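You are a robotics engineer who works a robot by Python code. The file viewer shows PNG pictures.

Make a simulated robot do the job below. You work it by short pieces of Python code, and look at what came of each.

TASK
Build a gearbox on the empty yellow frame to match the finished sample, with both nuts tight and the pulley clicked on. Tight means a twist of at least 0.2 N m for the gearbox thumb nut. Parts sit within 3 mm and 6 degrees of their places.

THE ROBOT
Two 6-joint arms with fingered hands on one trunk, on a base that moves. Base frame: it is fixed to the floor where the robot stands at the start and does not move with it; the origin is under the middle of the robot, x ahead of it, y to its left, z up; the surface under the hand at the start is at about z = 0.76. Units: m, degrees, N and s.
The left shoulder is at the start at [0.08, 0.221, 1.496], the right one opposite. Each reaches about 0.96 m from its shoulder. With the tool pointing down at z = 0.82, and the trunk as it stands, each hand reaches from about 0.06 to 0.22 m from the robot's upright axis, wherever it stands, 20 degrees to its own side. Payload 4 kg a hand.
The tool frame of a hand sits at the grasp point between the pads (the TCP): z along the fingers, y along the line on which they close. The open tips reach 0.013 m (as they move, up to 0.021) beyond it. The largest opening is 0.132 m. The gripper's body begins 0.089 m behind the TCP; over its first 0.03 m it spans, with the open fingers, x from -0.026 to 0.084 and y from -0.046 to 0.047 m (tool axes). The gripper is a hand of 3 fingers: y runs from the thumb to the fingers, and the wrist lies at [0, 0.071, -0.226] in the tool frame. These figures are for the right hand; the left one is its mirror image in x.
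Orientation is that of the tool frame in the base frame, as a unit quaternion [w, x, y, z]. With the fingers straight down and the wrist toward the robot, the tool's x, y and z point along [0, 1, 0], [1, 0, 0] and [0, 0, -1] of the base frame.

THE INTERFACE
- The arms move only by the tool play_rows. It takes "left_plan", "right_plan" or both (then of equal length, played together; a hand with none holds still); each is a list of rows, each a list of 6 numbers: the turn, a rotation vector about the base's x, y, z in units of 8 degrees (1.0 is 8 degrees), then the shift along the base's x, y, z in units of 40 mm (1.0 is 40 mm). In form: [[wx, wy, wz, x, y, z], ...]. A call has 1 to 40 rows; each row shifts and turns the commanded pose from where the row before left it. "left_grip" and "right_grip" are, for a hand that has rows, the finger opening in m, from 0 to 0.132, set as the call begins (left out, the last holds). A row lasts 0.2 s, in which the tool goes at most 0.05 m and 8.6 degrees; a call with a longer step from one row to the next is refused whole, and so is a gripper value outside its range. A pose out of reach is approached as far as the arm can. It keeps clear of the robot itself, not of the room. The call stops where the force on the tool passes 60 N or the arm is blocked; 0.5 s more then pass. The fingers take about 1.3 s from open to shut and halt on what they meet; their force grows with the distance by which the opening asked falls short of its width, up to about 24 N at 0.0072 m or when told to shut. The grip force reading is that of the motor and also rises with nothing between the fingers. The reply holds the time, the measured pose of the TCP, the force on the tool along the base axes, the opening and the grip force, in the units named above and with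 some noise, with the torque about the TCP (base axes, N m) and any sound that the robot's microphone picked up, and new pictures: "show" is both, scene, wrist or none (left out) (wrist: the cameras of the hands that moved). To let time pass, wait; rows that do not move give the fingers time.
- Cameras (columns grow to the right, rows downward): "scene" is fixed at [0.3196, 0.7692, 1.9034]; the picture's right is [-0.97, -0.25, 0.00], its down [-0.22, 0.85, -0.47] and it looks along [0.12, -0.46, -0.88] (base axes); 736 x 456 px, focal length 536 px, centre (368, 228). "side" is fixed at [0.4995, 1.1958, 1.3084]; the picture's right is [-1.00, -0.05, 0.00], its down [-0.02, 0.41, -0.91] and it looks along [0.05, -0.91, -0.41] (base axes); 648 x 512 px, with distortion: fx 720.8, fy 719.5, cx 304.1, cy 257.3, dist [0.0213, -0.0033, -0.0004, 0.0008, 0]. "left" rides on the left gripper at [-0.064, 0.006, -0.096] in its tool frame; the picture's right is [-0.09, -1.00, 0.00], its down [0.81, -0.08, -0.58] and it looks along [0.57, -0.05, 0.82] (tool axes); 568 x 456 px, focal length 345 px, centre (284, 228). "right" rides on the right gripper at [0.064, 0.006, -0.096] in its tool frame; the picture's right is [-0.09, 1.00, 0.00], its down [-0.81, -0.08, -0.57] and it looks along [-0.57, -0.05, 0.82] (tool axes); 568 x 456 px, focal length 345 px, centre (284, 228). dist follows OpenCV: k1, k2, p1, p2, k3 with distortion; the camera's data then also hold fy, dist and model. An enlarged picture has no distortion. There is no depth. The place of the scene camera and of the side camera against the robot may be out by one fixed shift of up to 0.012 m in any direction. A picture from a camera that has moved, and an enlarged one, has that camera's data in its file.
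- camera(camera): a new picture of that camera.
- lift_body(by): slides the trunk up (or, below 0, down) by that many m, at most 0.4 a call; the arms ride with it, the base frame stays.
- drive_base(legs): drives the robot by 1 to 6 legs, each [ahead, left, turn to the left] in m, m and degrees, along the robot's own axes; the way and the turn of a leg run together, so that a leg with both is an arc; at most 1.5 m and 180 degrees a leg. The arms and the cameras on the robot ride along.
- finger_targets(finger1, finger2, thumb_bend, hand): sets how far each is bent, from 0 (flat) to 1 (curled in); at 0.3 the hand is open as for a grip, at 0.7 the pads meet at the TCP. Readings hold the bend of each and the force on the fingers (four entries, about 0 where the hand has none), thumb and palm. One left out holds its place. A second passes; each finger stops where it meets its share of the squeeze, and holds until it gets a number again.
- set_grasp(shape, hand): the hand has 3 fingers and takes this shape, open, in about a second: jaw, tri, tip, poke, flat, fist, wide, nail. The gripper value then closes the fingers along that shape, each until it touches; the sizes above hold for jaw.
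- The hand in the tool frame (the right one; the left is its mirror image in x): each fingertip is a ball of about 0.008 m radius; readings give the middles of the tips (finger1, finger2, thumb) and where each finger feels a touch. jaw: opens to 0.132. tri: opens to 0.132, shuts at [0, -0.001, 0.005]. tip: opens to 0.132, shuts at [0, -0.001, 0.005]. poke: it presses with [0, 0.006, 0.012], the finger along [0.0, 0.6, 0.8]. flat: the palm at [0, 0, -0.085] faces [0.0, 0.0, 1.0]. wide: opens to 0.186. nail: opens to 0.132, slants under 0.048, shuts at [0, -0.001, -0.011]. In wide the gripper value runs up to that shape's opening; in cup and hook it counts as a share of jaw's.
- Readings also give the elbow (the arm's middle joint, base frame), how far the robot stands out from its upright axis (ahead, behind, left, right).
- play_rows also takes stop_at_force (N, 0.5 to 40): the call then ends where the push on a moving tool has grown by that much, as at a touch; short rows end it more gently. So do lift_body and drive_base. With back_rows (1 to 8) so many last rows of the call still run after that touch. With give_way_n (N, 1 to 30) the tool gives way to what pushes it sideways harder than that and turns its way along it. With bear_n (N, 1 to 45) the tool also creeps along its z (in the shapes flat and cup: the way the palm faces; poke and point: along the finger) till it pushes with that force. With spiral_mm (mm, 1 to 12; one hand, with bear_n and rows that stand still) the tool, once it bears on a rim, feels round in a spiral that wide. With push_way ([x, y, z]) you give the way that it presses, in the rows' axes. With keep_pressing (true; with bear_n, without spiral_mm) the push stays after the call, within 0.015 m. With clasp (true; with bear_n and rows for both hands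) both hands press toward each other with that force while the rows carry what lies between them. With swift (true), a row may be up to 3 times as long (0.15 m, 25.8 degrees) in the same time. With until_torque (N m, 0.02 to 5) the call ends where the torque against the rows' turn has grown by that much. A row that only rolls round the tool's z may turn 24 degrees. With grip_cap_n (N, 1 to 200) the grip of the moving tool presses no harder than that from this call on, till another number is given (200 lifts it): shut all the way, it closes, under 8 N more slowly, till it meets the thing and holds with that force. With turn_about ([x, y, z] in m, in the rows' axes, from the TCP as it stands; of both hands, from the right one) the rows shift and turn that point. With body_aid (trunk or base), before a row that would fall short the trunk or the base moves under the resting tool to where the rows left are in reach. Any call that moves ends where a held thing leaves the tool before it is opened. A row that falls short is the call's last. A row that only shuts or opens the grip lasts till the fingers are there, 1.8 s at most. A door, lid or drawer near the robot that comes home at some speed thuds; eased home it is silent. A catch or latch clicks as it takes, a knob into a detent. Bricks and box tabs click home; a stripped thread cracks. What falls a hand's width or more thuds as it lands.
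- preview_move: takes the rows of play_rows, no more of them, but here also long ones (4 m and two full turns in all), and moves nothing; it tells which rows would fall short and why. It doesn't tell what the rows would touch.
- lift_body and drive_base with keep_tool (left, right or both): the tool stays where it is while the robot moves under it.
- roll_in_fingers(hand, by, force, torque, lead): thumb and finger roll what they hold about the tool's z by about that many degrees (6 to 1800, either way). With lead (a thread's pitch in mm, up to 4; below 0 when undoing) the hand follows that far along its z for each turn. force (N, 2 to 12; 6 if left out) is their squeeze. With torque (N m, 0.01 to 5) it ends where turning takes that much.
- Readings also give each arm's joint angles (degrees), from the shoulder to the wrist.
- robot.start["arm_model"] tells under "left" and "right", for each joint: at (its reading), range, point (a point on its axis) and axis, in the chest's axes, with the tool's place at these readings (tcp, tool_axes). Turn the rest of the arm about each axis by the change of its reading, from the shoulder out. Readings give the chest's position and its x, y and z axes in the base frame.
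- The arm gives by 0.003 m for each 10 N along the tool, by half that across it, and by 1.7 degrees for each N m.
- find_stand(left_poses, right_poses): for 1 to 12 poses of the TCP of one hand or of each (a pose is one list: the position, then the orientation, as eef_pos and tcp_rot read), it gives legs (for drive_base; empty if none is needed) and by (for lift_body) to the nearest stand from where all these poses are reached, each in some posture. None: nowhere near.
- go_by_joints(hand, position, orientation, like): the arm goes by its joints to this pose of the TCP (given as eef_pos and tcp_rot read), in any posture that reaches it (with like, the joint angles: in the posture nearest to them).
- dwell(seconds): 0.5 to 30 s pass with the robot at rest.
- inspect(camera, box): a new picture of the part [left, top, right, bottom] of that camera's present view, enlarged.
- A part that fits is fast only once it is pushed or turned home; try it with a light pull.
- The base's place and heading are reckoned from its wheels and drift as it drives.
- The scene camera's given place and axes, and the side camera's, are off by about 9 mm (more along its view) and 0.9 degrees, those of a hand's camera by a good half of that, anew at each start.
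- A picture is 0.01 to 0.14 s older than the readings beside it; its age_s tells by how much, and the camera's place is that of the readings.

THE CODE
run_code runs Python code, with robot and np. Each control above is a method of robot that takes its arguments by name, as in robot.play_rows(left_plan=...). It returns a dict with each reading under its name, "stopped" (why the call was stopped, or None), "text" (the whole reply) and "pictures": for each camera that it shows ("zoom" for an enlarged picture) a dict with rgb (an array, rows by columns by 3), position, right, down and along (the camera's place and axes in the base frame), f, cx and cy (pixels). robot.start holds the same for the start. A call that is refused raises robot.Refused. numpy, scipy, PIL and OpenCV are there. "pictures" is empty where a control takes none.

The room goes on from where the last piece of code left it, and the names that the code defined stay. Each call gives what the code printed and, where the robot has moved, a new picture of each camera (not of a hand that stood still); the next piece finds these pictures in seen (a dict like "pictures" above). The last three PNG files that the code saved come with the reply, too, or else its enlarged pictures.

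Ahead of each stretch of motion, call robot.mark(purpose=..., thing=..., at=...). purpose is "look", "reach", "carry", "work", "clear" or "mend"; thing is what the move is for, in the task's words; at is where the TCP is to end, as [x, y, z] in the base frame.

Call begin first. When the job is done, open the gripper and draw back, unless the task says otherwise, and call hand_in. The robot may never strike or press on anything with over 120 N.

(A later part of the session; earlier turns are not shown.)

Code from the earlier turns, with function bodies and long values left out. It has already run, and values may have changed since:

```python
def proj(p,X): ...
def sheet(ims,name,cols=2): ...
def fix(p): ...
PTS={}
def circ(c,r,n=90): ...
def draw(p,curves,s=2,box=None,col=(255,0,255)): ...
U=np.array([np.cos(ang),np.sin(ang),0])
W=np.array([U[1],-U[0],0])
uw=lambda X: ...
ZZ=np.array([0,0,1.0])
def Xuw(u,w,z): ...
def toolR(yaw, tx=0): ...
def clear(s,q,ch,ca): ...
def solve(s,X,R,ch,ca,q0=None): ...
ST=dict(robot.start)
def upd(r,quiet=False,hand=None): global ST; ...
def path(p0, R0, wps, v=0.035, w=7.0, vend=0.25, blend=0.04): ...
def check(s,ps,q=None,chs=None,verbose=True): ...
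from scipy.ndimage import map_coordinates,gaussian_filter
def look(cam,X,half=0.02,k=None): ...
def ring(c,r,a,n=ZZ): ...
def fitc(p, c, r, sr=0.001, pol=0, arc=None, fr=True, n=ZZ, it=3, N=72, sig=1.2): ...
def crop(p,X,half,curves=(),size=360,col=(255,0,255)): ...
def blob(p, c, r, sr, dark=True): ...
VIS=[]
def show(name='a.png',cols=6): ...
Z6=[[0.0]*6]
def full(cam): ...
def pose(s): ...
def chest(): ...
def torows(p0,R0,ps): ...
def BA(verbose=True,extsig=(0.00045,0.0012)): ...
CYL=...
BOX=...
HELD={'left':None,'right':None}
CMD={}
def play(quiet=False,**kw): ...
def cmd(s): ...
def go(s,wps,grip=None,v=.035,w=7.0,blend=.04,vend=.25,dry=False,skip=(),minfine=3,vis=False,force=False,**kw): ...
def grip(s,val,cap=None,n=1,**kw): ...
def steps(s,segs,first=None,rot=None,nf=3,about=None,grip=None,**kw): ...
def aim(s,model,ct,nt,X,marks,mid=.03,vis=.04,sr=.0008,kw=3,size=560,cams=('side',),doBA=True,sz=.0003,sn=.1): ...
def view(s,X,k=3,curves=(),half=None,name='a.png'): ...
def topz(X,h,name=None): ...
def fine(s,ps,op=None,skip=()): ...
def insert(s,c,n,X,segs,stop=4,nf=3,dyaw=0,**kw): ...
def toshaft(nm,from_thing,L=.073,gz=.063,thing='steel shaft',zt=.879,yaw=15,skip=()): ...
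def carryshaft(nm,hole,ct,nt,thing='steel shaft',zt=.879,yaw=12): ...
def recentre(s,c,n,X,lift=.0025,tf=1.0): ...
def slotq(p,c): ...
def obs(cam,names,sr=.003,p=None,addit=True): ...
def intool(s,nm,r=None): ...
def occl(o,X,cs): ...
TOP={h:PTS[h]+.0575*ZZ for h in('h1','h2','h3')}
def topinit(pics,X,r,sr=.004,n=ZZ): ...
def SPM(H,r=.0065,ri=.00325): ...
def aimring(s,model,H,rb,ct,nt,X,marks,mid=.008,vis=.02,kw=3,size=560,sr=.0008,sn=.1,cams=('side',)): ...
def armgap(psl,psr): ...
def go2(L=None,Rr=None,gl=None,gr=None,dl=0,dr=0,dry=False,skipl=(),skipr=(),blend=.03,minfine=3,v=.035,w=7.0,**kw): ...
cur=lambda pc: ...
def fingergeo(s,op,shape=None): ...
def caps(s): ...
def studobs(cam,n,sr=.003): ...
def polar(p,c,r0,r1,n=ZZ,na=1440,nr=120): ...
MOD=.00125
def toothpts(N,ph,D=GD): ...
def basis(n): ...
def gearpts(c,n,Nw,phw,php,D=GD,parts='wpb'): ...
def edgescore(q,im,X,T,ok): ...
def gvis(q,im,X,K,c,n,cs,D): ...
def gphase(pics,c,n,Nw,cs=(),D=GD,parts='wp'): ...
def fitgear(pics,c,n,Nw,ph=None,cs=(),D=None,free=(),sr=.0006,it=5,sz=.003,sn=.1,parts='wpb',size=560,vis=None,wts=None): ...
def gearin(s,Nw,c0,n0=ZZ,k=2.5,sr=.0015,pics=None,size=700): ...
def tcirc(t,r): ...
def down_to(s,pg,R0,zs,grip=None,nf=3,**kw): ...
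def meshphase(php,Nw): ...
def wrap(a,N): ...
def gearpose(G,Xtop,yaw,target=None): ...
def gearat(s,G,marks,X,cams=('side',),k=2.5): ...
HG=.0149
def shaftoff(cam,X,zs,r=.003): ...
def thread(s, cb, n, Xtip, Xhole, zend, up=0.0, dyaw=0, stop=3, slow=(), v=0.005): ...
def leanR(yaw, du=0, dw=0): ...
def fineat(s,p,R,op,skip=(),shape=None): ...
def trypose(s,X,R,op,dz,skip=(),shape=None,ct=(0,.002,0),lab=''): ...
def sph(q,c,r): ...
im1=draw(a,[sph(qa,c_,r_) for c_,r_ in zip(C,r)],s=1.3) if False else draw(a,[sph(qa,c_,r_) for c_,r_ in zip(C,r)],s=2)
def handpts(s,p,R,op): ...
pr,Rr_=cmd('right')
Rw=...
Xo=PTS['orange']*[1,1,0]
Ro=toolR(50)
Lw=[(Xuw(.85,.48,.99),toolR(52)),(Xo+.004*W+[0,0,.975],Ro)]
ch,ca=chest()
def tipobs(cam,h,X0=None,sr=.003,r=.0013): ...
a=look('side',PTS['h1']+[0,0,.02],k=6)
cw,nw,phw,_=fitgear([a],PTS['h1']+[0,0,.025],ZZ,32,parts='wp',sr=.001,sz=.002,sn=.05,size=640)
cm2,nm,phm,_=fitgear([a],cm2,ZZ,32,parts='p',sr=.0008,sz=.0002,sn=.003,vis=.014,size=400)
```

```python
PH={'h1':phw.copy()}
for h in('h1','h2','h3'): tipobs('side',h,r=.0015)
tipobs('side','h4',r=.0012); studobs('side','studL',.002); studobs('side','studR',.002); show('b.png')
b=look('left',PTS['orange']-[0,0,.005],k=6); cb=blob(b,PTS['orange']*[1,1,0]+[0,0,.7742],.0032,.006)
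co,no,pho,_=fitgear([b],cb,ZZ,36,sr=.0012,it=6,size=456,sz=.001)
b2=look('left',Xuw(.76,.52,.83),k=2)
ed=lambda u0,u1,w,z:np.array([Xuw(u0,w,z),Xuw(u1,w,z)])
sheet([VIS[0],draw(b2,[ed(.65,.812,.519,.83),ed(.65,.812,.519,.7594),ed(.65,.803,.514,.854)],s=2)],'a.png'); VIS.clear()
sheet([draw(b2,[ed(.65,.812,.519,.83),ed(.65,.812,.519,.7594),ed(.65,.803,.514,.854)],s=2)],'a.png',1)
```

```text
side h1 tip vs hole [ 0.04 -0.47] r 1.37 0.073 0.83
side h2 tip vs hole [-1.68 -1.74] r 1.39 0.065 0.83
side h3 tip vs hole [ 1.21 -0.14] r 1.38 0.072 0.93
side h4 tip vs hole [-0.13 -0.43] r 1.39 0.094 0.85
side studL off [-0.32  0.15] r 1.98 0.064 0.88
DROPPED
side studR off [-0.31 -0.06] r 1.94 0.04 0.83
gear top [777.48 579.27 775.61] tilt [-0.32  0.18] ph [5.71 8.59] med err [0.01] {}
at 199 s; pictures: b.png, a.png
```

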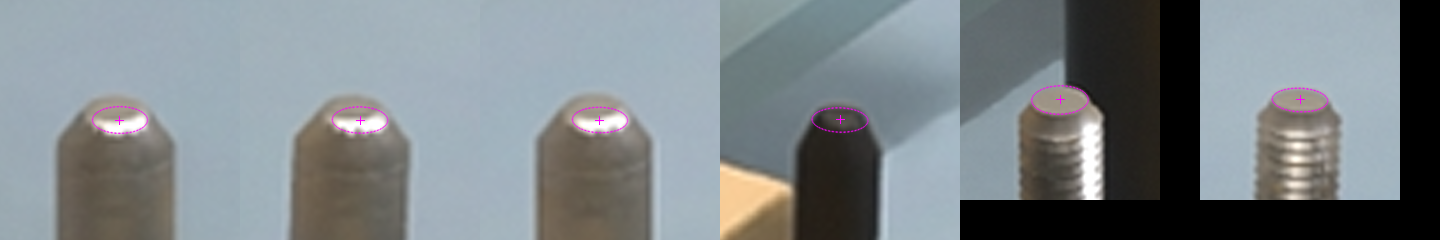

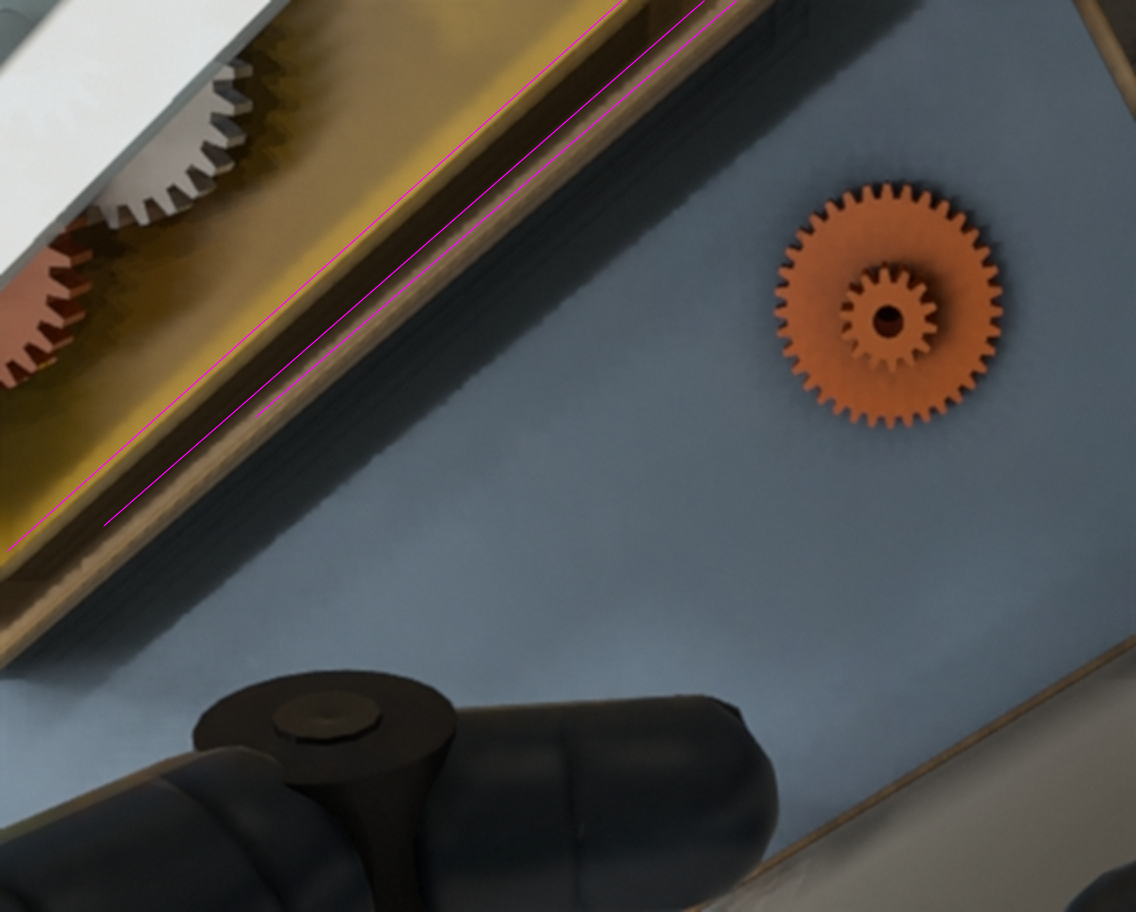

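```python
q2=fix(b2); print('cam',uw(q2['position'])*1e3)
b3=look('left',Xuw(.75,.52,.80),k=6); q3=fix(b3); im=b3['rgb'].astype(float)
ws=np.arange(.500,.540,.0001); rows=[]
for u in np.arange(.73,.77,.001):
    uv=proj(q3,np.array([Xuw(u,w_,.7594) for w_ in ws]))-.5; rows.append(np.stack([map_coordinates(im[...,j],[uv[:,1],uv[:,0]],order=1,mode='nearest') for j in range(3)],-1))
A=np.array(rows); m=A.mean(0); g=np.linalg.norm(np.gradient(gaussian_filter(m,(1.5,0)),axis=0),axis=1)
cw_=uw(q3['position'])
for i in range(2,len(ws)-2):
    if g[i]==g[i-2:i+3].max() and g[i]>1: print('w(table) %.1f'%(ws[i]*1e3),'at z830 %.1f'%((cw_[1]+(ws[i]-cw_[1])*(cw_[2]-.83)/(cw_[2]-.7594))*1e3),'at z854 %.1f'%((cw_[1]+(ws[i]-cw_[1])*(cw_[2]-.854)/(cw_[2]-.7594))*1e3),round(g[i],1),m[i-3].round(),m[i+3].round())
sheet([(255*(b3['rgb']/255.)**.6).astype(np.uint8),look('side',Xuw(.81,.49,.80),k=5)],'a.png')
az=look('side',Xuw(.81,.49,.80),k=5); sheet([(255*(b3['rgb']/255.)**.6).astype(np.uint8),draw(az,[np.array([Xuw(.812,.519,.7594),Xuw(.812,.519,.83),Xuw(.812,.438,.83),Xuw(.812,.438,.7594)])],s=1)],'a.png')
```

```text
cam [ 813.2797  530.7089 1072.3063]
w(table) 502.3 at z830 508.7 at z854 510.9 2.1 [173. 143.  79.] [183. 149.  79.]
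w(table) 507.5 at z830 512.7 at z854 514.5 21.0 [199. 161.  77.] [129. 100.  56.]
w(table) 508.3 at z830 513.4 at z854 515.1 1.1 [128. 100.  57.] [126.  97.  52.]
w(table) 509.9 at z830 514.6 at z854 516.2 16.0 [97. 74. 35.] [35. 25. 13.]
w(table) 511.6 at z830 515.9 at z854 517.4 5.4 [29. 21. 11.] [50. 38. 23.]
w(table) 512.4 at z830 516.5 at z854 517.9 2.2 [52. 39. 23.] [60. 46. 28.]
w(table) 517.4 at z830 520.4 at z854 521.4 13.0 [83. 67. 47.] [133. 111.  84.]
w(table) 519.3 at z830 521.9 at z854 522.7 4.7 [151. 128.  97.] [138. 113.  80.]
w(table) 520.1 at z830 522.5 at z854 523.3 3.8 [136. 111.  78.] [149. 123.  86.]
w(table) 520.6 at z830 522.9 at z854 523.7 8.3 [149. 123.  87.] [119.  96.  66.]
w(table) 521.4 at z830 523.5 at z854 524.2 4.9 [114.  93.  64.] [96. 81. 62.]
w(table) 522.4 at z830 524.3 at z854 524.9 2.0 [88. 72. 56.] [93. 78. 61.]
w(table) 523.4 at z830 525.0 at z854 525.6 12.6 [79. 66. 52.] [31. 33. 32.]
w(table) 524.7 at z830 526.1 at z854 526.5 1.6 [28. 31. 31.] [23. 25. 25.]
w(table) 525.4 at z830 526.6 at z854 527.0 2.7 [23. 25. 25.] [31. 34. 34.]
w(table) 526.2 at z830 527.2 at z854 527.6 2.0 [30. 33. 34.] [36. 39. 40.]
w(table) 539.4 at z830 537.4 at z854 536.8 5.9 [50. 57. 61.] [68. 77. 85.]
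at 199 s; pictures: a.png
```

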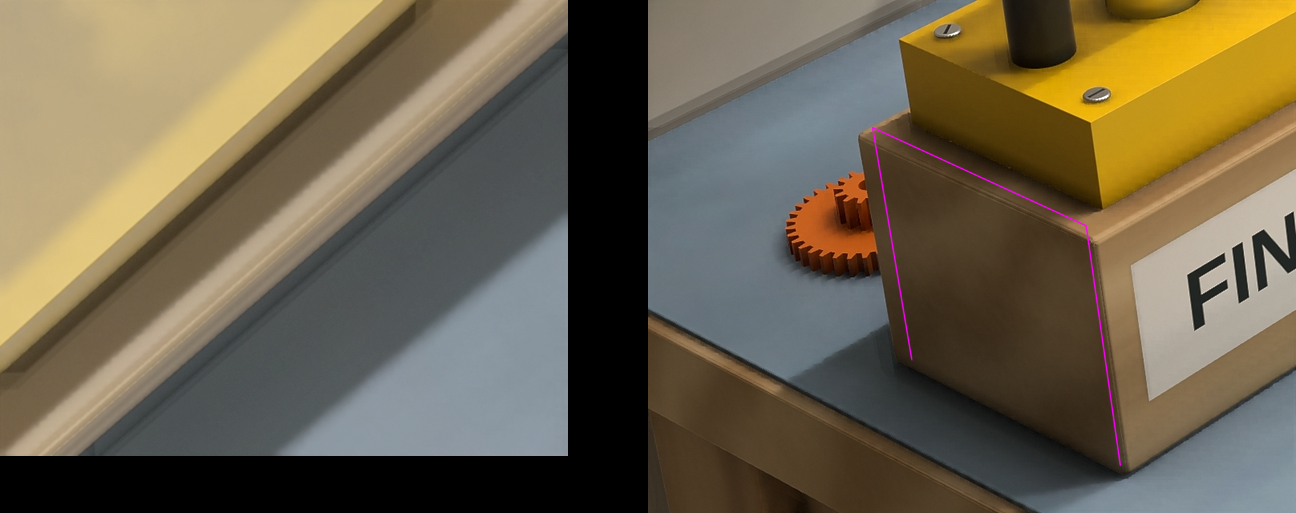

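```python
BOX['sampleBase']=([.543,.433,.7],[.8155,.523,.83]); BOX['sampleFrame']=([.554,.442,.7],[.804,.5145,.854])
r=upd(robot.lift_body(by=-.12)); CMD.clear(); print(ST['chest position'])
ch,ca=chest()
for s in('left','right'): print(s,{k:round(v*1e3) for k,v in clear(s,np.array(ST[s+'_joint angles']),ch,ca).items()})
G=gearin('left',36,co*[1,1,0]+[0,0,.7742],k=4,size=600)
```

```text
t=200.5 l uwz [778.4 582.7 856.4] yaw 50.2 tilt [-0.25 -0.05] F [-0.5 -0.4  0.3] T [0.02 0.01 0.03] op 0.0208 g 0.1 ff [0.1, 0.0, 0.0, 0.0, 0.0, 0.0] stop: None
t=200.5 r uwz [-188.2  580.6 1009.3] yaw -79.9 tilt [-0.24  0.05] F [ 0.   0.  -0.7] T [-0.01 -0.01  0.01] op 0.0208 g 0.1 ff [0.0, 0.0, 0.0, 0.0, 0.1, 0.1] stop: None
[0.1398, 0.3859, 1.3726]
left {'sign': 200, 'sample': 19, 'wall': 64, 'col': 161}
right {'sign': 35, 'sample': 473, 'wall': 67, 'col': 187}
gear top [776.93 578.81 774.97] tilt [-0.26  0.09] ph [5.72 8.56] med err [0.01] {}
in tool [-1.53  4.99 80.92] [ 0.002 -0.003 -1.   ]
at 200 s; pictures: scene, right, left, side, a.png
```

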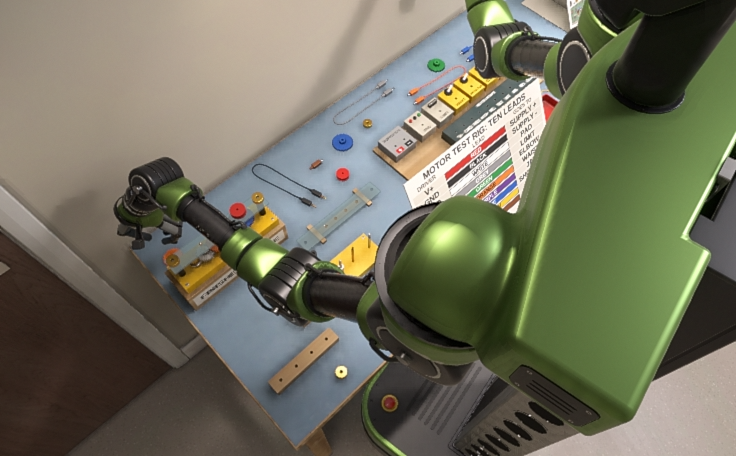

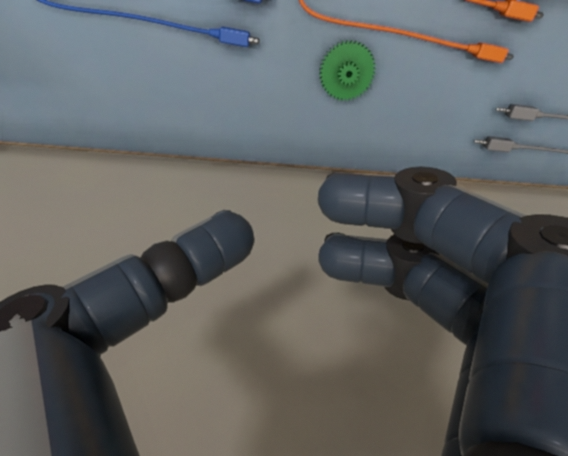

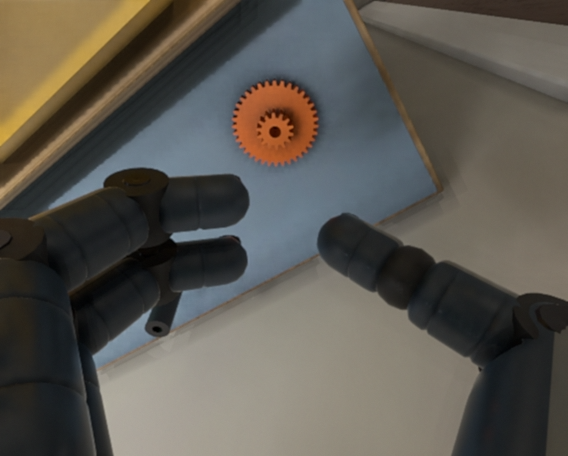

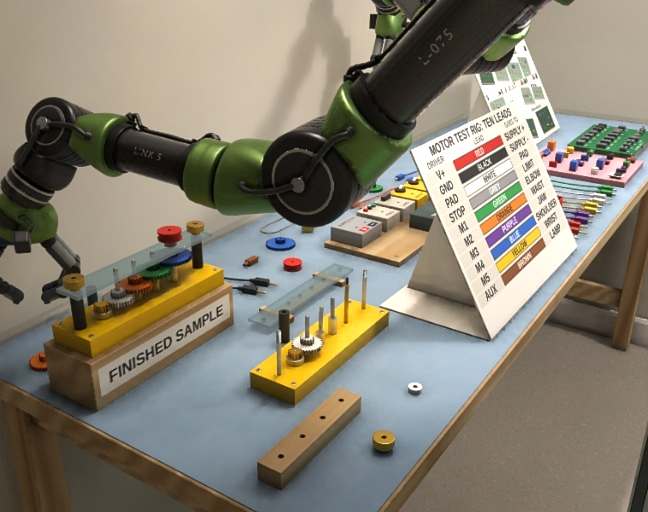

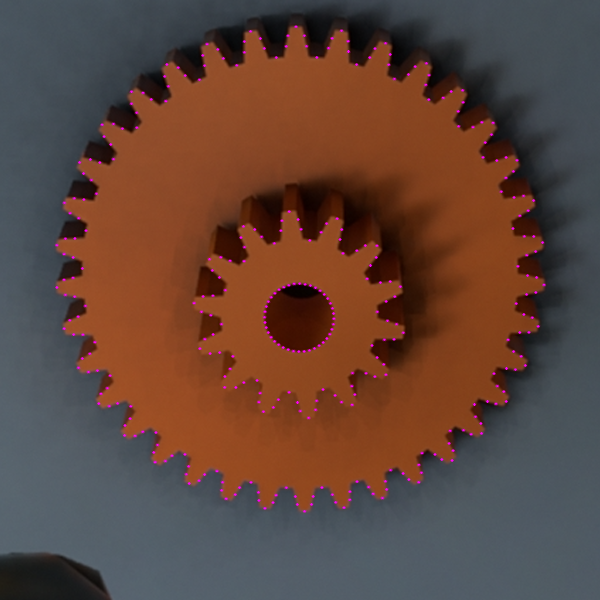

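```python
co=G['c'].copy(); PTS['orange']=co.copy(); Ro=toolR(55)
pg=co*[1,1,0]+[0,0,.7665]-Ro@np.array([0,.0012,0])
p,R=pose('left')
wps=[(pg+[0,0,.06]+.004*W,Ro),(pg+[0,0,.025]+.004*W,Ro),(pg+[0,0,.011]+.0005*W,Ro),(pg,Ro)]
ps=path(p,R,wps,v=.006,w=2,blend=.004,vend=.5); check('left',ps); fine('left',ps,.021)
r=play(left_plan=torows(p,R,ps),stop_at_force=3); full('left')
G=gearin('left',36,co)
```

```text
left 17 rows; unreachable [] clear {'sign': (0.202, 1), 'sample': (-0.006, 16), 'wall': (0.059, 11), 'col': (0.163, 0)} 
   q end [  -1.   39.    0.   38.  -35.  -53. -118.] J4min 38 J6 -65..-53 |J7|max 134
   near (mm,row): {'sampleBase': (1, 16), 'sampleTop': (8, 16), 'sampleFrame': (10, 16), 'sampleGears': (17, 16), 'SnutL': (20, 16)}
t=204.7 l uwz [776.5 578.5 764.6] yaw 54.8 tilt [-0.13 -0.15] F [ 1.   1.2 -0.2] T [-0.   -0.02 -0.02] op 0.0208 g 0.1 ff [0.0, 0.0, 0.0, 0.0, 0.3, 0.0] stop: None
    left joints allow a turn about the tool's z of: [30.0, -20.0]
   meas-cmd [-0.5 -0.7 -2.4]
gear top [776.34 578.97 773.93] tilt [-0.35  0.08] ph [5.77 8.61] med err [0.011] {}
in tool [ 0.86  1.19 -9.18] [ 0.006  0.001 -1.   ]
at 205 s; pictures: scene, left, side, a.png
```

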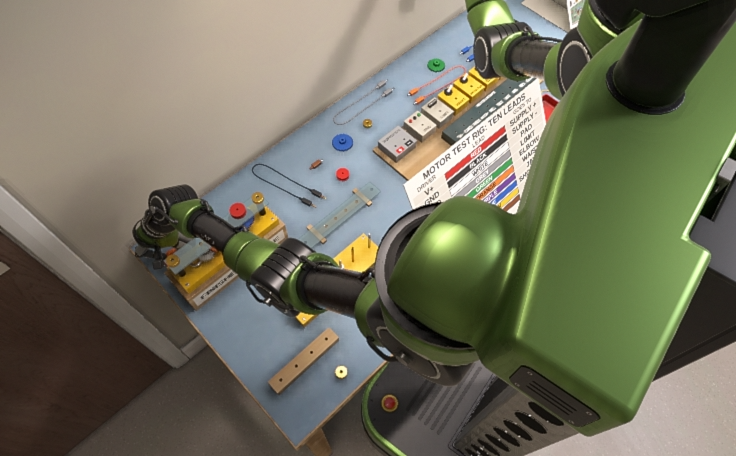

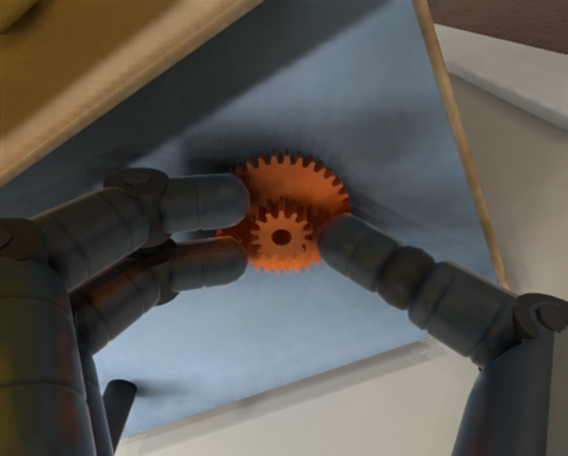

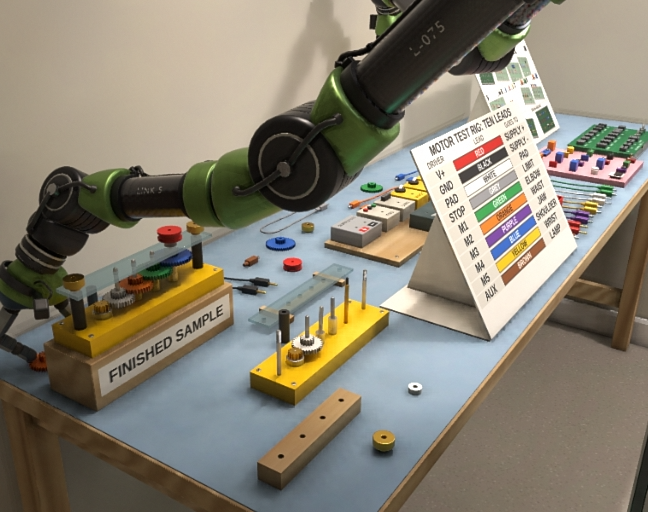

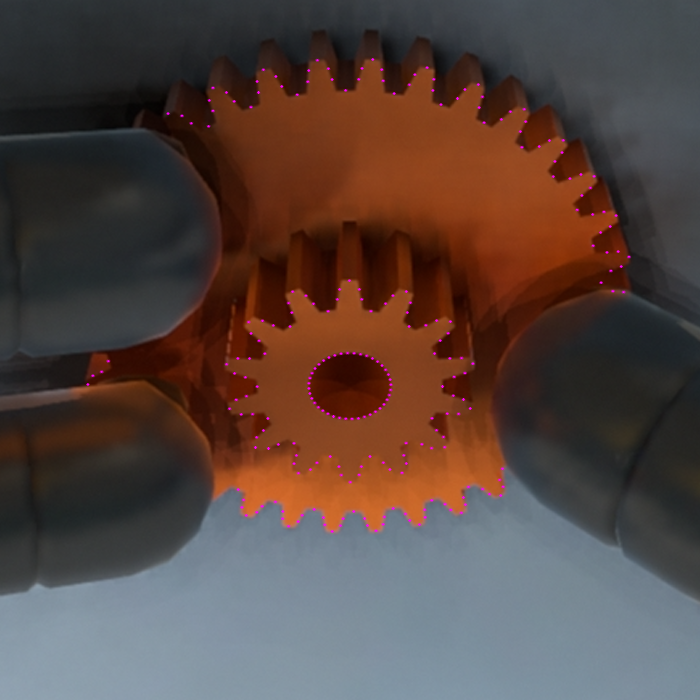

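```python
r=play(left_plan=Z6*3,bear_n=5.5); print((np.array(ST['left_fingertips'])*1e3).round(1).tolist())
r=play(left_plan=Z6*2,left_grip=0.0,grip_cap_n=5.5,bear_n=5.5); print((np.array(ST['left_fingertips'])*1e3).round(1).tolist())
G=gearin('left',36,G['c'])
```

```text
t=206.0 l uwz [777.9 580.4 762.6] yaw 54.7 tilt [-0.14 -0.04] F [ 0.1 -0.2  4. ] T [ 0.01  0.05 -0.01] op 0.0217 g 0.1 ff [0.1, 0.1, 0.0, 0.1, 4.0, 0.0] stop: None
    left_mean force: [-0.41, 0.21, 3.23] | left_touch: [-, -, [-0.0013, -0.0171, -0.0021]] | right_mean force: [-0.02, 0.04, 0.04] | left joints allow a turn about the tool's z of: [30.0, -20.0]
[[-11.4, 18.9, -10.7], [11.6, 18.8, -10.6], [-0.7, -18.9, -13.4]]
t=207.5 l uwz [777.1 580.6 764. ] yaw 54.6 tilt [ 0.09 -0.03] F [-2.  -0.3  4.5] T [-0.02  0.02  0.01] op 0.0078 g 5.4 ff [4.0, 4.8, 0.0, 0.0, 6.6, 0.0] stop: None
    left_mean force: [-0.6, -0.39, 4.57] | left_touch: [[-0.0071, 0.0065, -0.0073], [0.0059, 0.0085, -0.0051], [0.0007, -0.0061, -0.0077]] | right_mean force: [0.24, -0.03, -0.01] | left joints allow a turn about the tool's z of: [30.0, -20.0]
[[-11.8, 10.6, -10.4], [12.1, 13.2, -10.9], [-0.1, -11.7, -13.1]]
gear top [774.53 578.87 774.41] tilt [-0.25  0.22] ph [4.79 7.82] med err [0.011] {}
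in tool [  0.44   3.8  -11.04] [ 0.007  0.001 -1.   ]
at 207 s; pictures: scene, left, side, a.png
```

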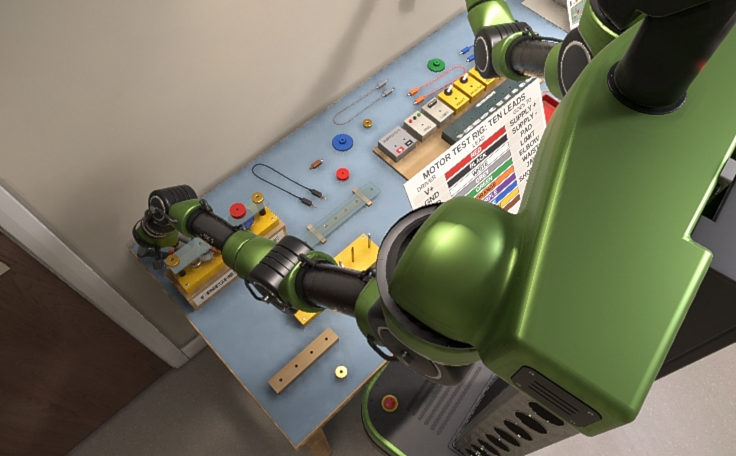

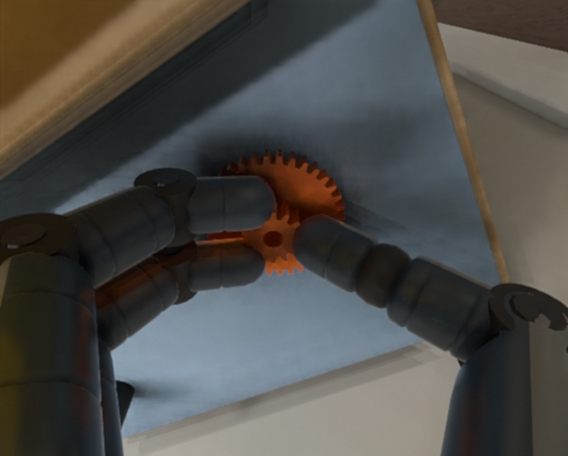

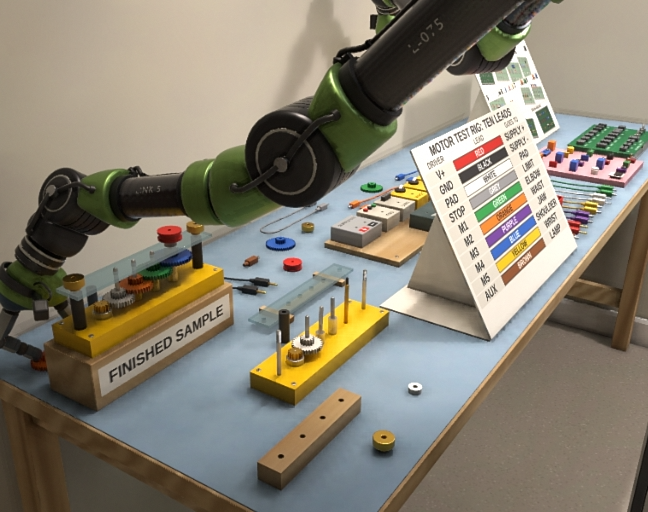

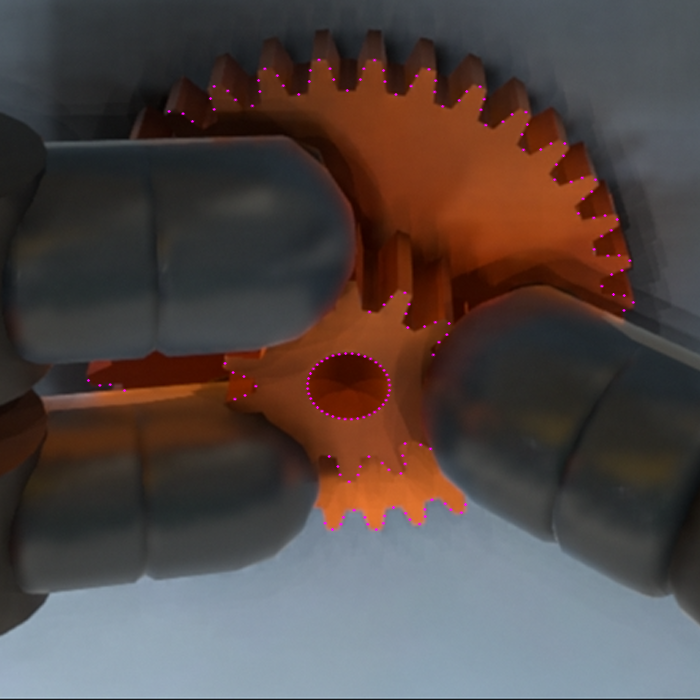

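```python
robot.mark(purpose='carry',thing='orange gear onto the second shaft',at=[float(x) for x in TOP['h2']+[0,0,.01]])
r=steps('left',[(6,2),(30,3)],first=(0,5),nf=5)
p,R=pose('left'); G=gearin('left',36,p+R@G['ct'],R@G['nt'])
tip2=PTS['h2']*[1,1,0]+Xuw(-.0015,-.0015,.8412)
pO,RO=gearpose(G,tip2+[0,0,HG+.006],9,meshphase(PH['h1'][1],36))
def heldgear(G): rr=MOD*G['N']/2-.005; return [(G['ct']+[rr*np.cos(t),rr*np.sin(t),.009],.006) for t in np.arange(10)*np.pi/5]
HELD['left']=heldgear(G); pl,Rl=cmd('left')
Lw=[(pl+[0,0,.09]+.003*W,Rl),(Xuw(.765,.575,.96),toolR(50)),(Xuw(.67,.43,.96),toolR(32)),(Xuw(.575,.31,.92),toolR(14)),(pO+[0,0,.035],RO),(pO,RO)]
ps=go('left',Lw,dry=True,skip=('h2s',))
```

```text
t=209.0 l uwz [777.4 584.3 797.4] yaw 54.8 tilt [-0.02 -0.04] F [-0.2 -0.8  0. ] T [-0.05 -0.   -0.01] op 0.0074 g 5.5 ff [3.2, 3.1, 0.0, 0.0, 4.7, 0.1] stop: None
    left_touch: [[-0.0079, 0.0055, -0.0082], [0.0072, 0.0074, -0.0052], [0.0016, -0.0051, -0.0102]] | left joints allow a turn about the tool's z of: [30.0, -30.0]
   meas-cmd [ 0.3 -1.3 -2.6]
gear top [775.37 583.24 807.91] tilt [-0.84  0.29] ph [4.15 7.4 ] med err [0.015] {}
in tool [  0.48   3.48 -10.76] [ 0.013  0.009 -1.   ]
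yaw trim -4.01
left 19 rows; unreachable [] clear {'sign': (0.121, 18), 'sample': (0.007, 0), 'wall': (0.056, 2), 'col': (0.027, 18)} 
   q end [ -28.  -17.    0.  126.  -14.  -72. -157.] J4min 50 J6 -90..-60 |J7|max 158
   near (mm,row): {'h1s': (11, 18), 'h3s': (11, 18), 'sampleTop': (13, 0), 'sampleBase': (17, 0), 'sampleFrame': (17, 0)}
at 209 s; pictures: scene, left, side, a.png
```

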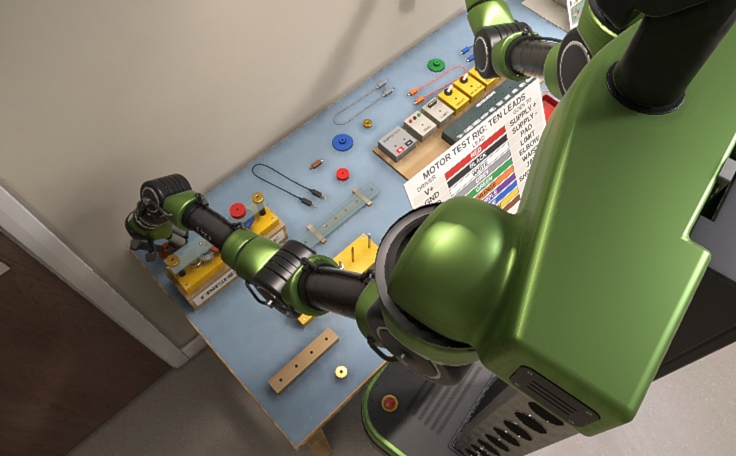

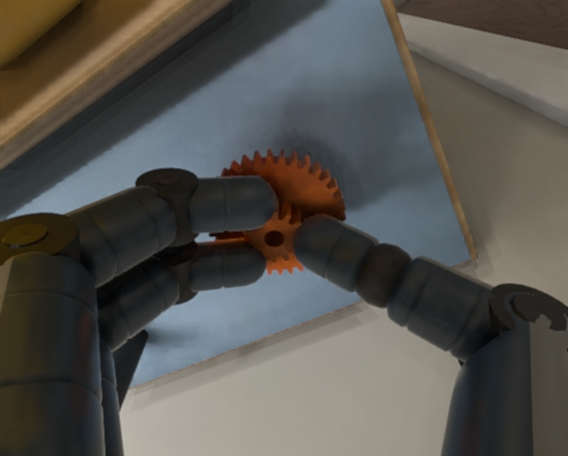

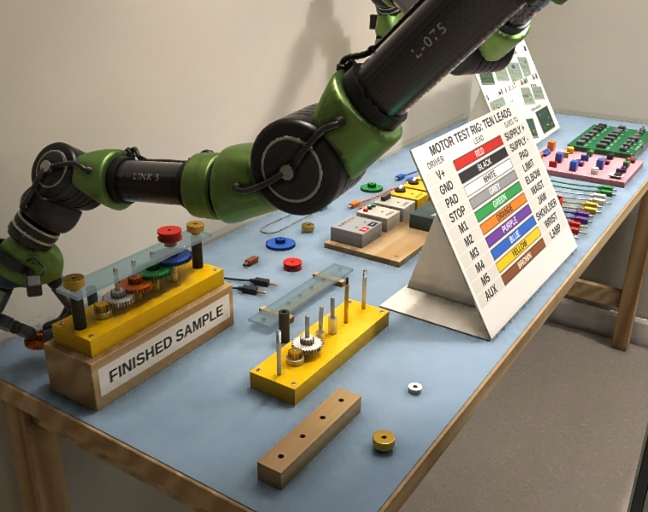

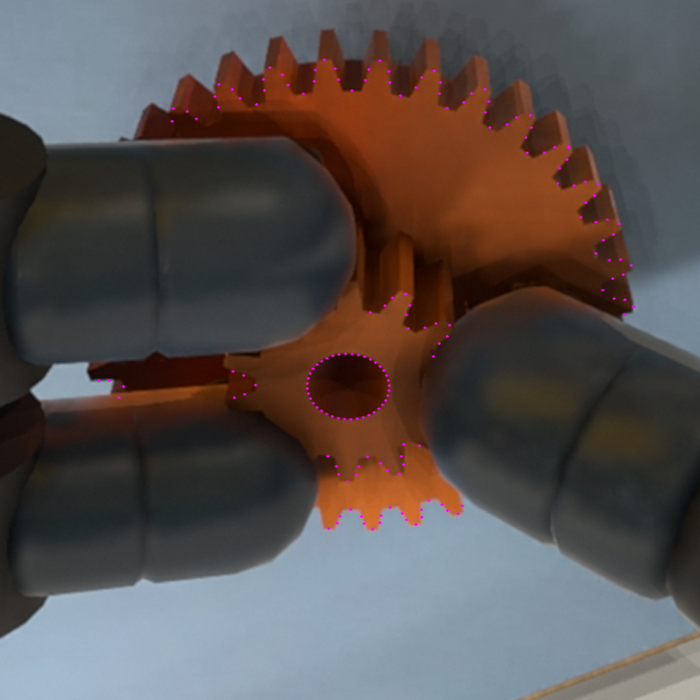

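```python
go('left',Lw,skip=('h2s',))
G=gearat('left',G,['scFL','scBL','sl2','spD'],tip2)
print('phase err',np.degrees(wrap(meshphase(PH['h1'][1],36)-G['ph'][0],36)))
g,o,pp=shaftoff('side',PTS['h2'],[.808,.815,.822]); print('tip2 lateral',((tip2-PTS['h2'])@g*1e3).round(2),'gear',((G['c']-HG*G['n']-PTS['h2'])@g*1e3).round(2))
```

```text
left 19 rows; unreachable [] clear {'sign': (0.121, 18), 'sample': (0.007, 0), 'wall': (0.056, 2), 'col': (0.027, 18)} 
   q end [ -28.  -17.    0.  126.  -14.  -72. -157.] J4min 50 J6 -90..-60 |J7|max 158
   near (mm,row): {'h1s': (11, 18), 'h3s': (11, 18), 'sampleTop': (13, 0), 'sampleBase': (17, 0), 'sampleFrame': (17, 0)}
t=213.3 l uwz [551.2 275.7 851.2] yaw 5.0 tilt [0.69 0.59] F [ 0.2 -0.2 -0.3] T [ 0.02 -0.02  0.  ] op 0.0068 g 3.7 ff [2.1, 2.3, 0.0, 0.0, 3.2, 0.0] stop: None
    left_touch: [[-0.0072, 0.0055, -0.0095], [0.0069, 0.0074, -0.0069], [0.0011, -0.0054, -0.0104]] | left joints allow a turn about the tool's z of: [10.0, -70.0]
   meas-cmd [ 0.3  0.3 -0.1]
   miss [0.3 0.6 0.3] q [-28.5, -17.1, 0.0, 126.1, -15.1, -72.4, -156.1]
scFL not in view
scBL not in view
left sl2 off [ 0.54 -0.04] r 3.32 0.02 1.0 
spD not in view
gear top [549.93 273.04 861.91] tilt [-1.28  1.61] ph [4.32 8.71] med err [0.016] {}
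gear top [549.84 273.06 861.76] tilt [-1.1   1.68] ph [4.32 8.76] med err [0.032, 0.018] {}
in tool [  1.03   3.03 -10.04] [ 0.033 -0.017 -0.999] bottom off [-0.18  0.62  5.67]
phase err 0.04632427425425688
lateral dir [-0.54 -0.84  0.  ] offs [1.05 1.25 1.4 ]
tip2 lateral 2.12 gear 1.69
at 213 s; pictures: scene, left, side, a.png
```

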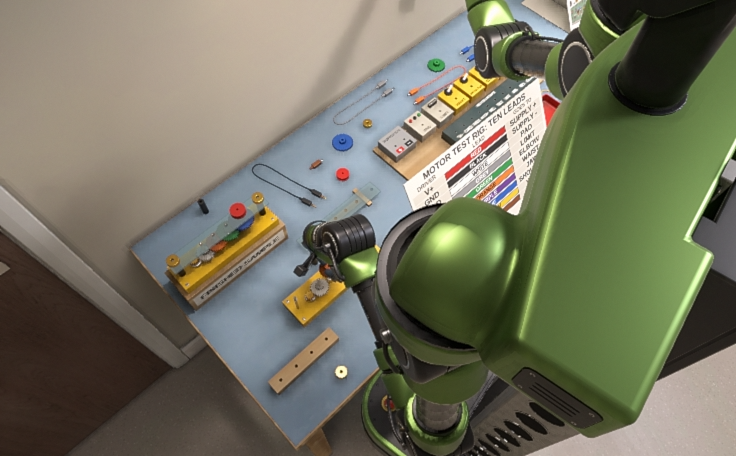

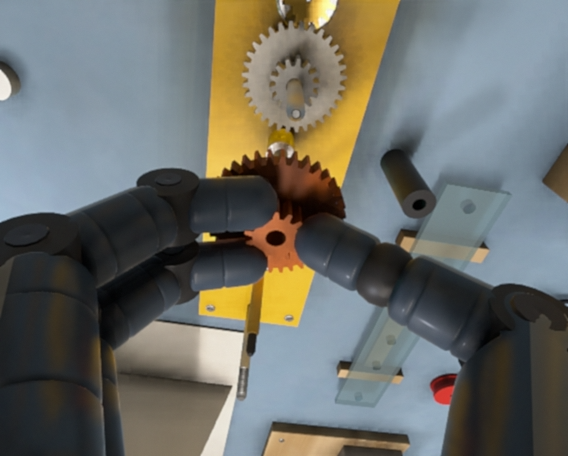

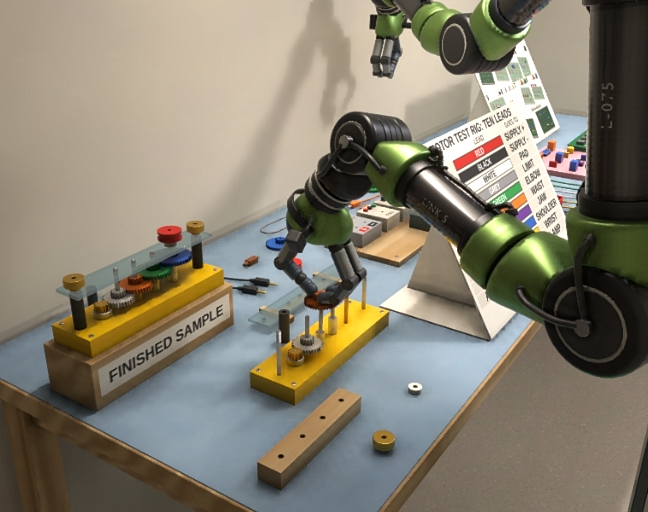

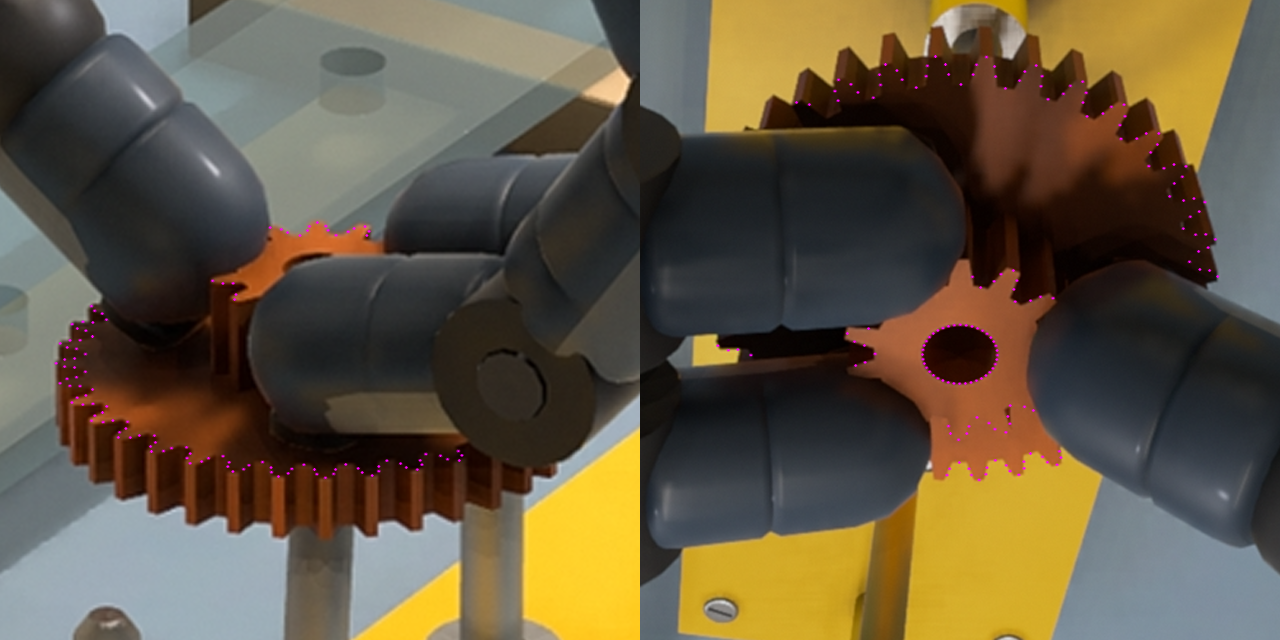

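```python
COVP=[look('left',Xuw(.55,.38,.775),k=3),look('left',Xuw(.42,.38,.775),k=3),look('left',Xuw(.33,.38,.775),k=4),full('left')]
r=thread('left',G['c']-HG*G['n'],G['n'],tip2,PTS['h2'],.8008,stop=3)
a,b=view('left',PTS['h2']+[0,0,.025]+.008*U,k=2.2)
```

```text
t=216.9 l uwz [552.9 276.  806.7] yaw 5.0 tilt [ 1.79 -1.3 ] F [ 0.  -0.7  1.5] T [ 0.02 -0.03  0.03] op 0.0067 g 3.5 ff [1.9, 2.6, 0.1, 0.1, 3.4, 0.0] stop: None
    left_touch: [[-0.0071, 0.007, -0.0084], [0.0073, 0.0072, -0.0072], [-0.0003, -0.0062, -0.0101]] | left joints allow a turn about the tool's z of: [10.0, -80.0]
   meas-cmd [ 0.1 -0.2  1.4]
   rows 16 part end [ 0.4 -0.3  1.2]
at 217 s; pictures: scene, left, side, a.png
```

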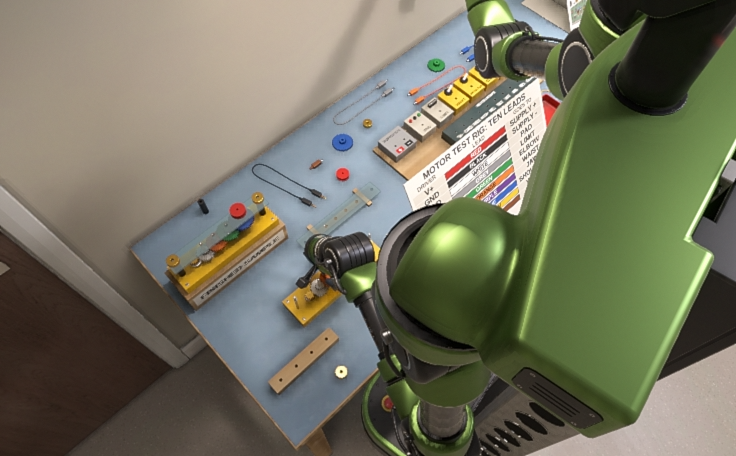

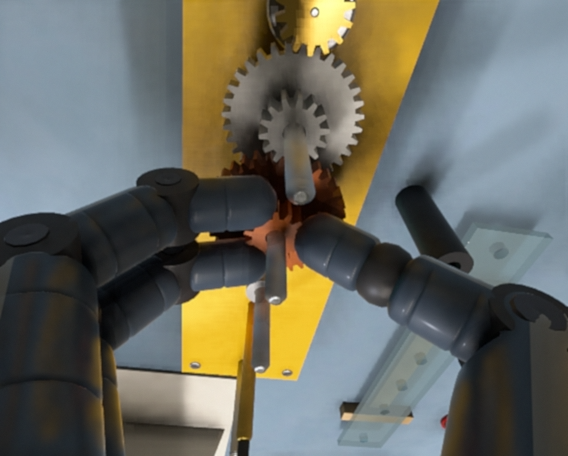

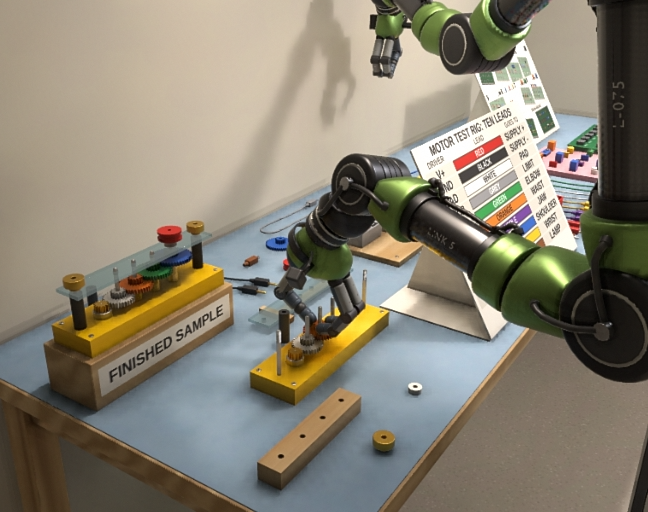

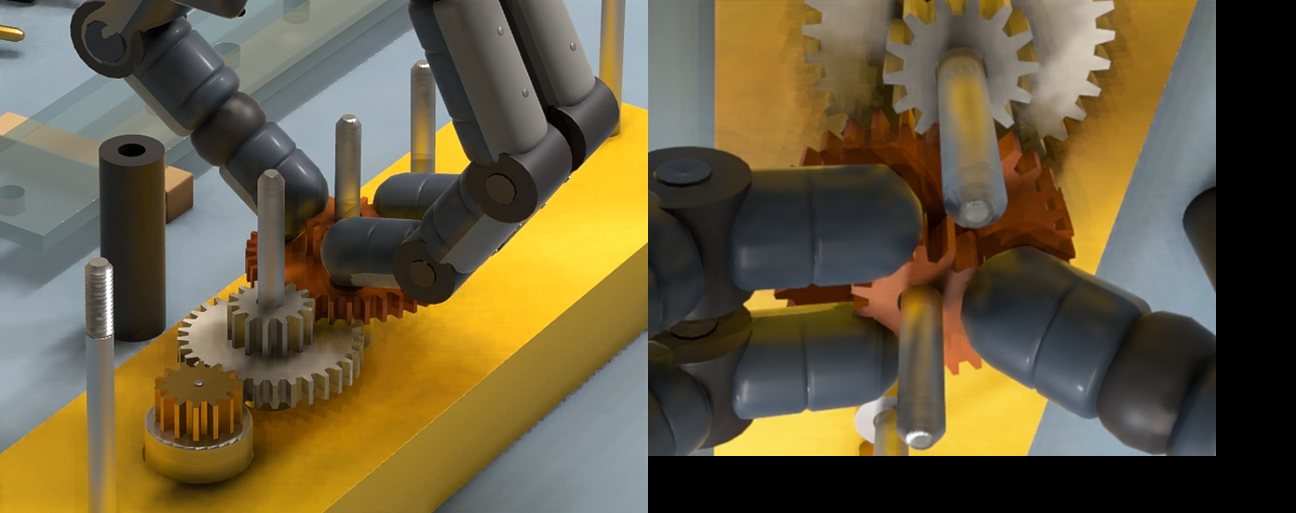

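```python
BOX.pop('sampleGears',None)
for nm_,u_,r_,z_ in(('Sblue',.6225,.0287,.8925),('Sgreen',.6587,.0262,.8855),('Sorange',.6925,.0237,.878),('Swhite',.7237,.0212,.8705)): CYL[nm_]=(Xuw(u_,.478,z_),r_)
CYL['orangeW']=(PTS['h2']+[0,0,.023],.0236); CYL['orangeP']=(PTS['h2']+[0,0,.032],.0098); CYL['sl1']=(PTS['sl1'],.008); CYL['spX']=(PTS['spX'],.0065)
HELD['left']=None
for sh in('nail','tip'):
  for y in(5,15,25,35,45):
    for dw in(4,8,12): trypose('left',PTS['spX']*[1,1,0]+[0,0,.786],leanR(y,0,dw),.017,0,skip=('spX',),shape=sh,ct=(0,.002,-.011 if sh=='nail' else .005),lab='spX %s %d %d'%(sh,y,dw))
```

```text
spX nail 5 4  J4 54 J6 -50 J7 -166 {'sample': 1} {'sampleBase': -10, 'sampleFrame': -5, 'Sblue': 13}
spX nail 5 8  J4 49 J6 -52 J7 -167 {'sample': 5} {'sampleBase': -9, 'sampleFrame': -2, 'Sblue': 16}
spX nail 5 12  J4 42 J6 -53 J7 -167 {'sample': 8, 'wall': 47} {'sampleBase': -5, 'sampleFrame': 2, 'Sblue': 19}
spX nail 15 4  J4 53 J6 -52 J7 -152 {'sample': 2} {'sampleBase': -10, 'sampleFrame': -6, 'sampleTop': 14}
spX nail 15 8  J4 47 J6 -54 J7 -153 {'sample': 6} {'sampleBase': -9, 'sampleFrame': -3, 'sampleTop': 17}
spX nail 15 12  J4 40 J6 -55 J7 -154 {'sample': 9, 'wall': 47} {'sampleBase': -5, 'sampleFrame': 0, 'sampleTop': 20}
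spX nail 25 4  J4 51 J6 -55 J7 -139 {'sample': 4} {'sampleBase': -10, 'sampleFrame': -5, 'sampleTop': 14}
spX nail 25 8  J4 45 J6 -56 J7 -140 {'sample': 7} {'sampleBase': -9, 'sampleFrame': -2, 'sampleTop': 17}
spX nail 25 12  J4 37 J6 -57 J7 -141 {'sample': 11, 'wall': 48} {'sampleBase': -5, 'sampleFrame': 1, 'sl1': 19}
spX nail 35 4  J4 47 J6 -59 J7 -127 {'sample': 6} {'sampleBase': -10, 'sampleFrame': -3, 'sl1': 12}
spX nail 35 8  J4 41 J6 -60 J7 -128 {'sample': 10} {'sampleBase': -9, 'sampleFrame': 0, 'sl1': 12}
spX nail 35 12  J4 31 J6 -59 J7 -128 {'sample': 13, 'wall': 48} {'sampleBase': -4, 'sampleFrame': 3, 'sl1': 11}
spX nail 45 4  J4 43 J6 -63 J7 -115 {'sample': 6} {'sampleBase': -8, 'sampleFrame': 0, 'Sblue': 2}
spX nail 45 8  J4 35 J6 -63 J7 -116 {'sample': 11} {'sampleBase': -5, 'sampleFrame': 3, 'sl1': 8}
spX nail 45 12  J4 20 J6 -61 J7 -114 {'sample': 16, 'wall': 48} {'sampleBase': -1, 'sampleFrame': 7, 'sl1': 7}
spX tip 5 4  J4 57 J6 -53 J7 -167 {'sample': 2} {'sampleBase': -1, 'sampleFrame': 5, 'Sblue': 21}
spX tip 5 8  J4 52 J6 -55 J7 -167 {'sample': 7} {'sampleBase': 4, 'sampleFrame': 9, 'Sblue': 24}
spX tip 5 12  J4 45 J6 -56 J7 -168 {'sample': 12, 'wall': 44} {'sampleBase': 8, 'sampleFrame': 12, 'Sblue': 28}
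spX tip 15 4  J4 56 J6 -55 J7 -153 {'sample': 3} {'sampleBase': -2, 'sampleFrame': 4, 'sampleTop': 23}
spX tip 15 8  J4 51 J6 -57 J7 -154 {'sample': 8} {'sampleBase': 3, 'sampleFrame': 7, 'sampleTop': 27}
spX tip 15 12  J4 44 J6 -58 J7 -155 {'sample': 13, 'wall': 44} {'sampleBase': 7, 'sampleFrame': 11, 'Sblue': 30}
spX tip 25 4  J4 54 J6 -58 J7 -140 {'sample': 5} {'sampleBase': -2, 'sampleFrame': 3, 'sampleTop': 23}
spX tip 25 8  J4 48 J6 -59 J7 -142 {'sample': 9} {'sampleBase': 3, 'sampleFrame': 7, 'sampleTop': 27}
spX tip 25 12  J4 40 J6 -60 J7 -142 {'sample': 14, 'wall': 44} {'sampleBase': 7, 'sampleFrame': 11, 'sl1': 30}
spX tip 35 4  J4 51 J6 -62 J7 -129 {'sample': 7} {'sampleBase': -1, 'sampleFrame': 5, 'Sblue': 16}
spX tip 35 8  J4 45 J6 -63 J7 -130 {'sample': 12} {'sampleBase': 4, 'sampleFrame': 8, 'Sblue': 25}
spX tip 35 12  J4 36 J6 -63 J7 -130 {'sample': 17, 'wall': 44} {'sampleBase': 8, 'sampleFrame': 12, 'sl1': 26}
spX tip 45 4  J4 47 J6 -66 J7 -117 {'sample': 8} {'sampleBase': 1, 'sampleFrame': 7, 'Sblue': 8}
spX tip 45 8  J4 39 J6 -66 J7 -118 {'sample': 15} {'sampleBase': 6, 'sampleFrame': 11, 'Sblue': 16}
spX tip 45 12  J4 28 J6 -65 J7 -118 {'sample': 20, 'wall': 45} {'sampleBase': 9, 'sampleFrame': 15, 'sl1': 24}
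at 217 s; pictures: none, as the robot has not moved
```

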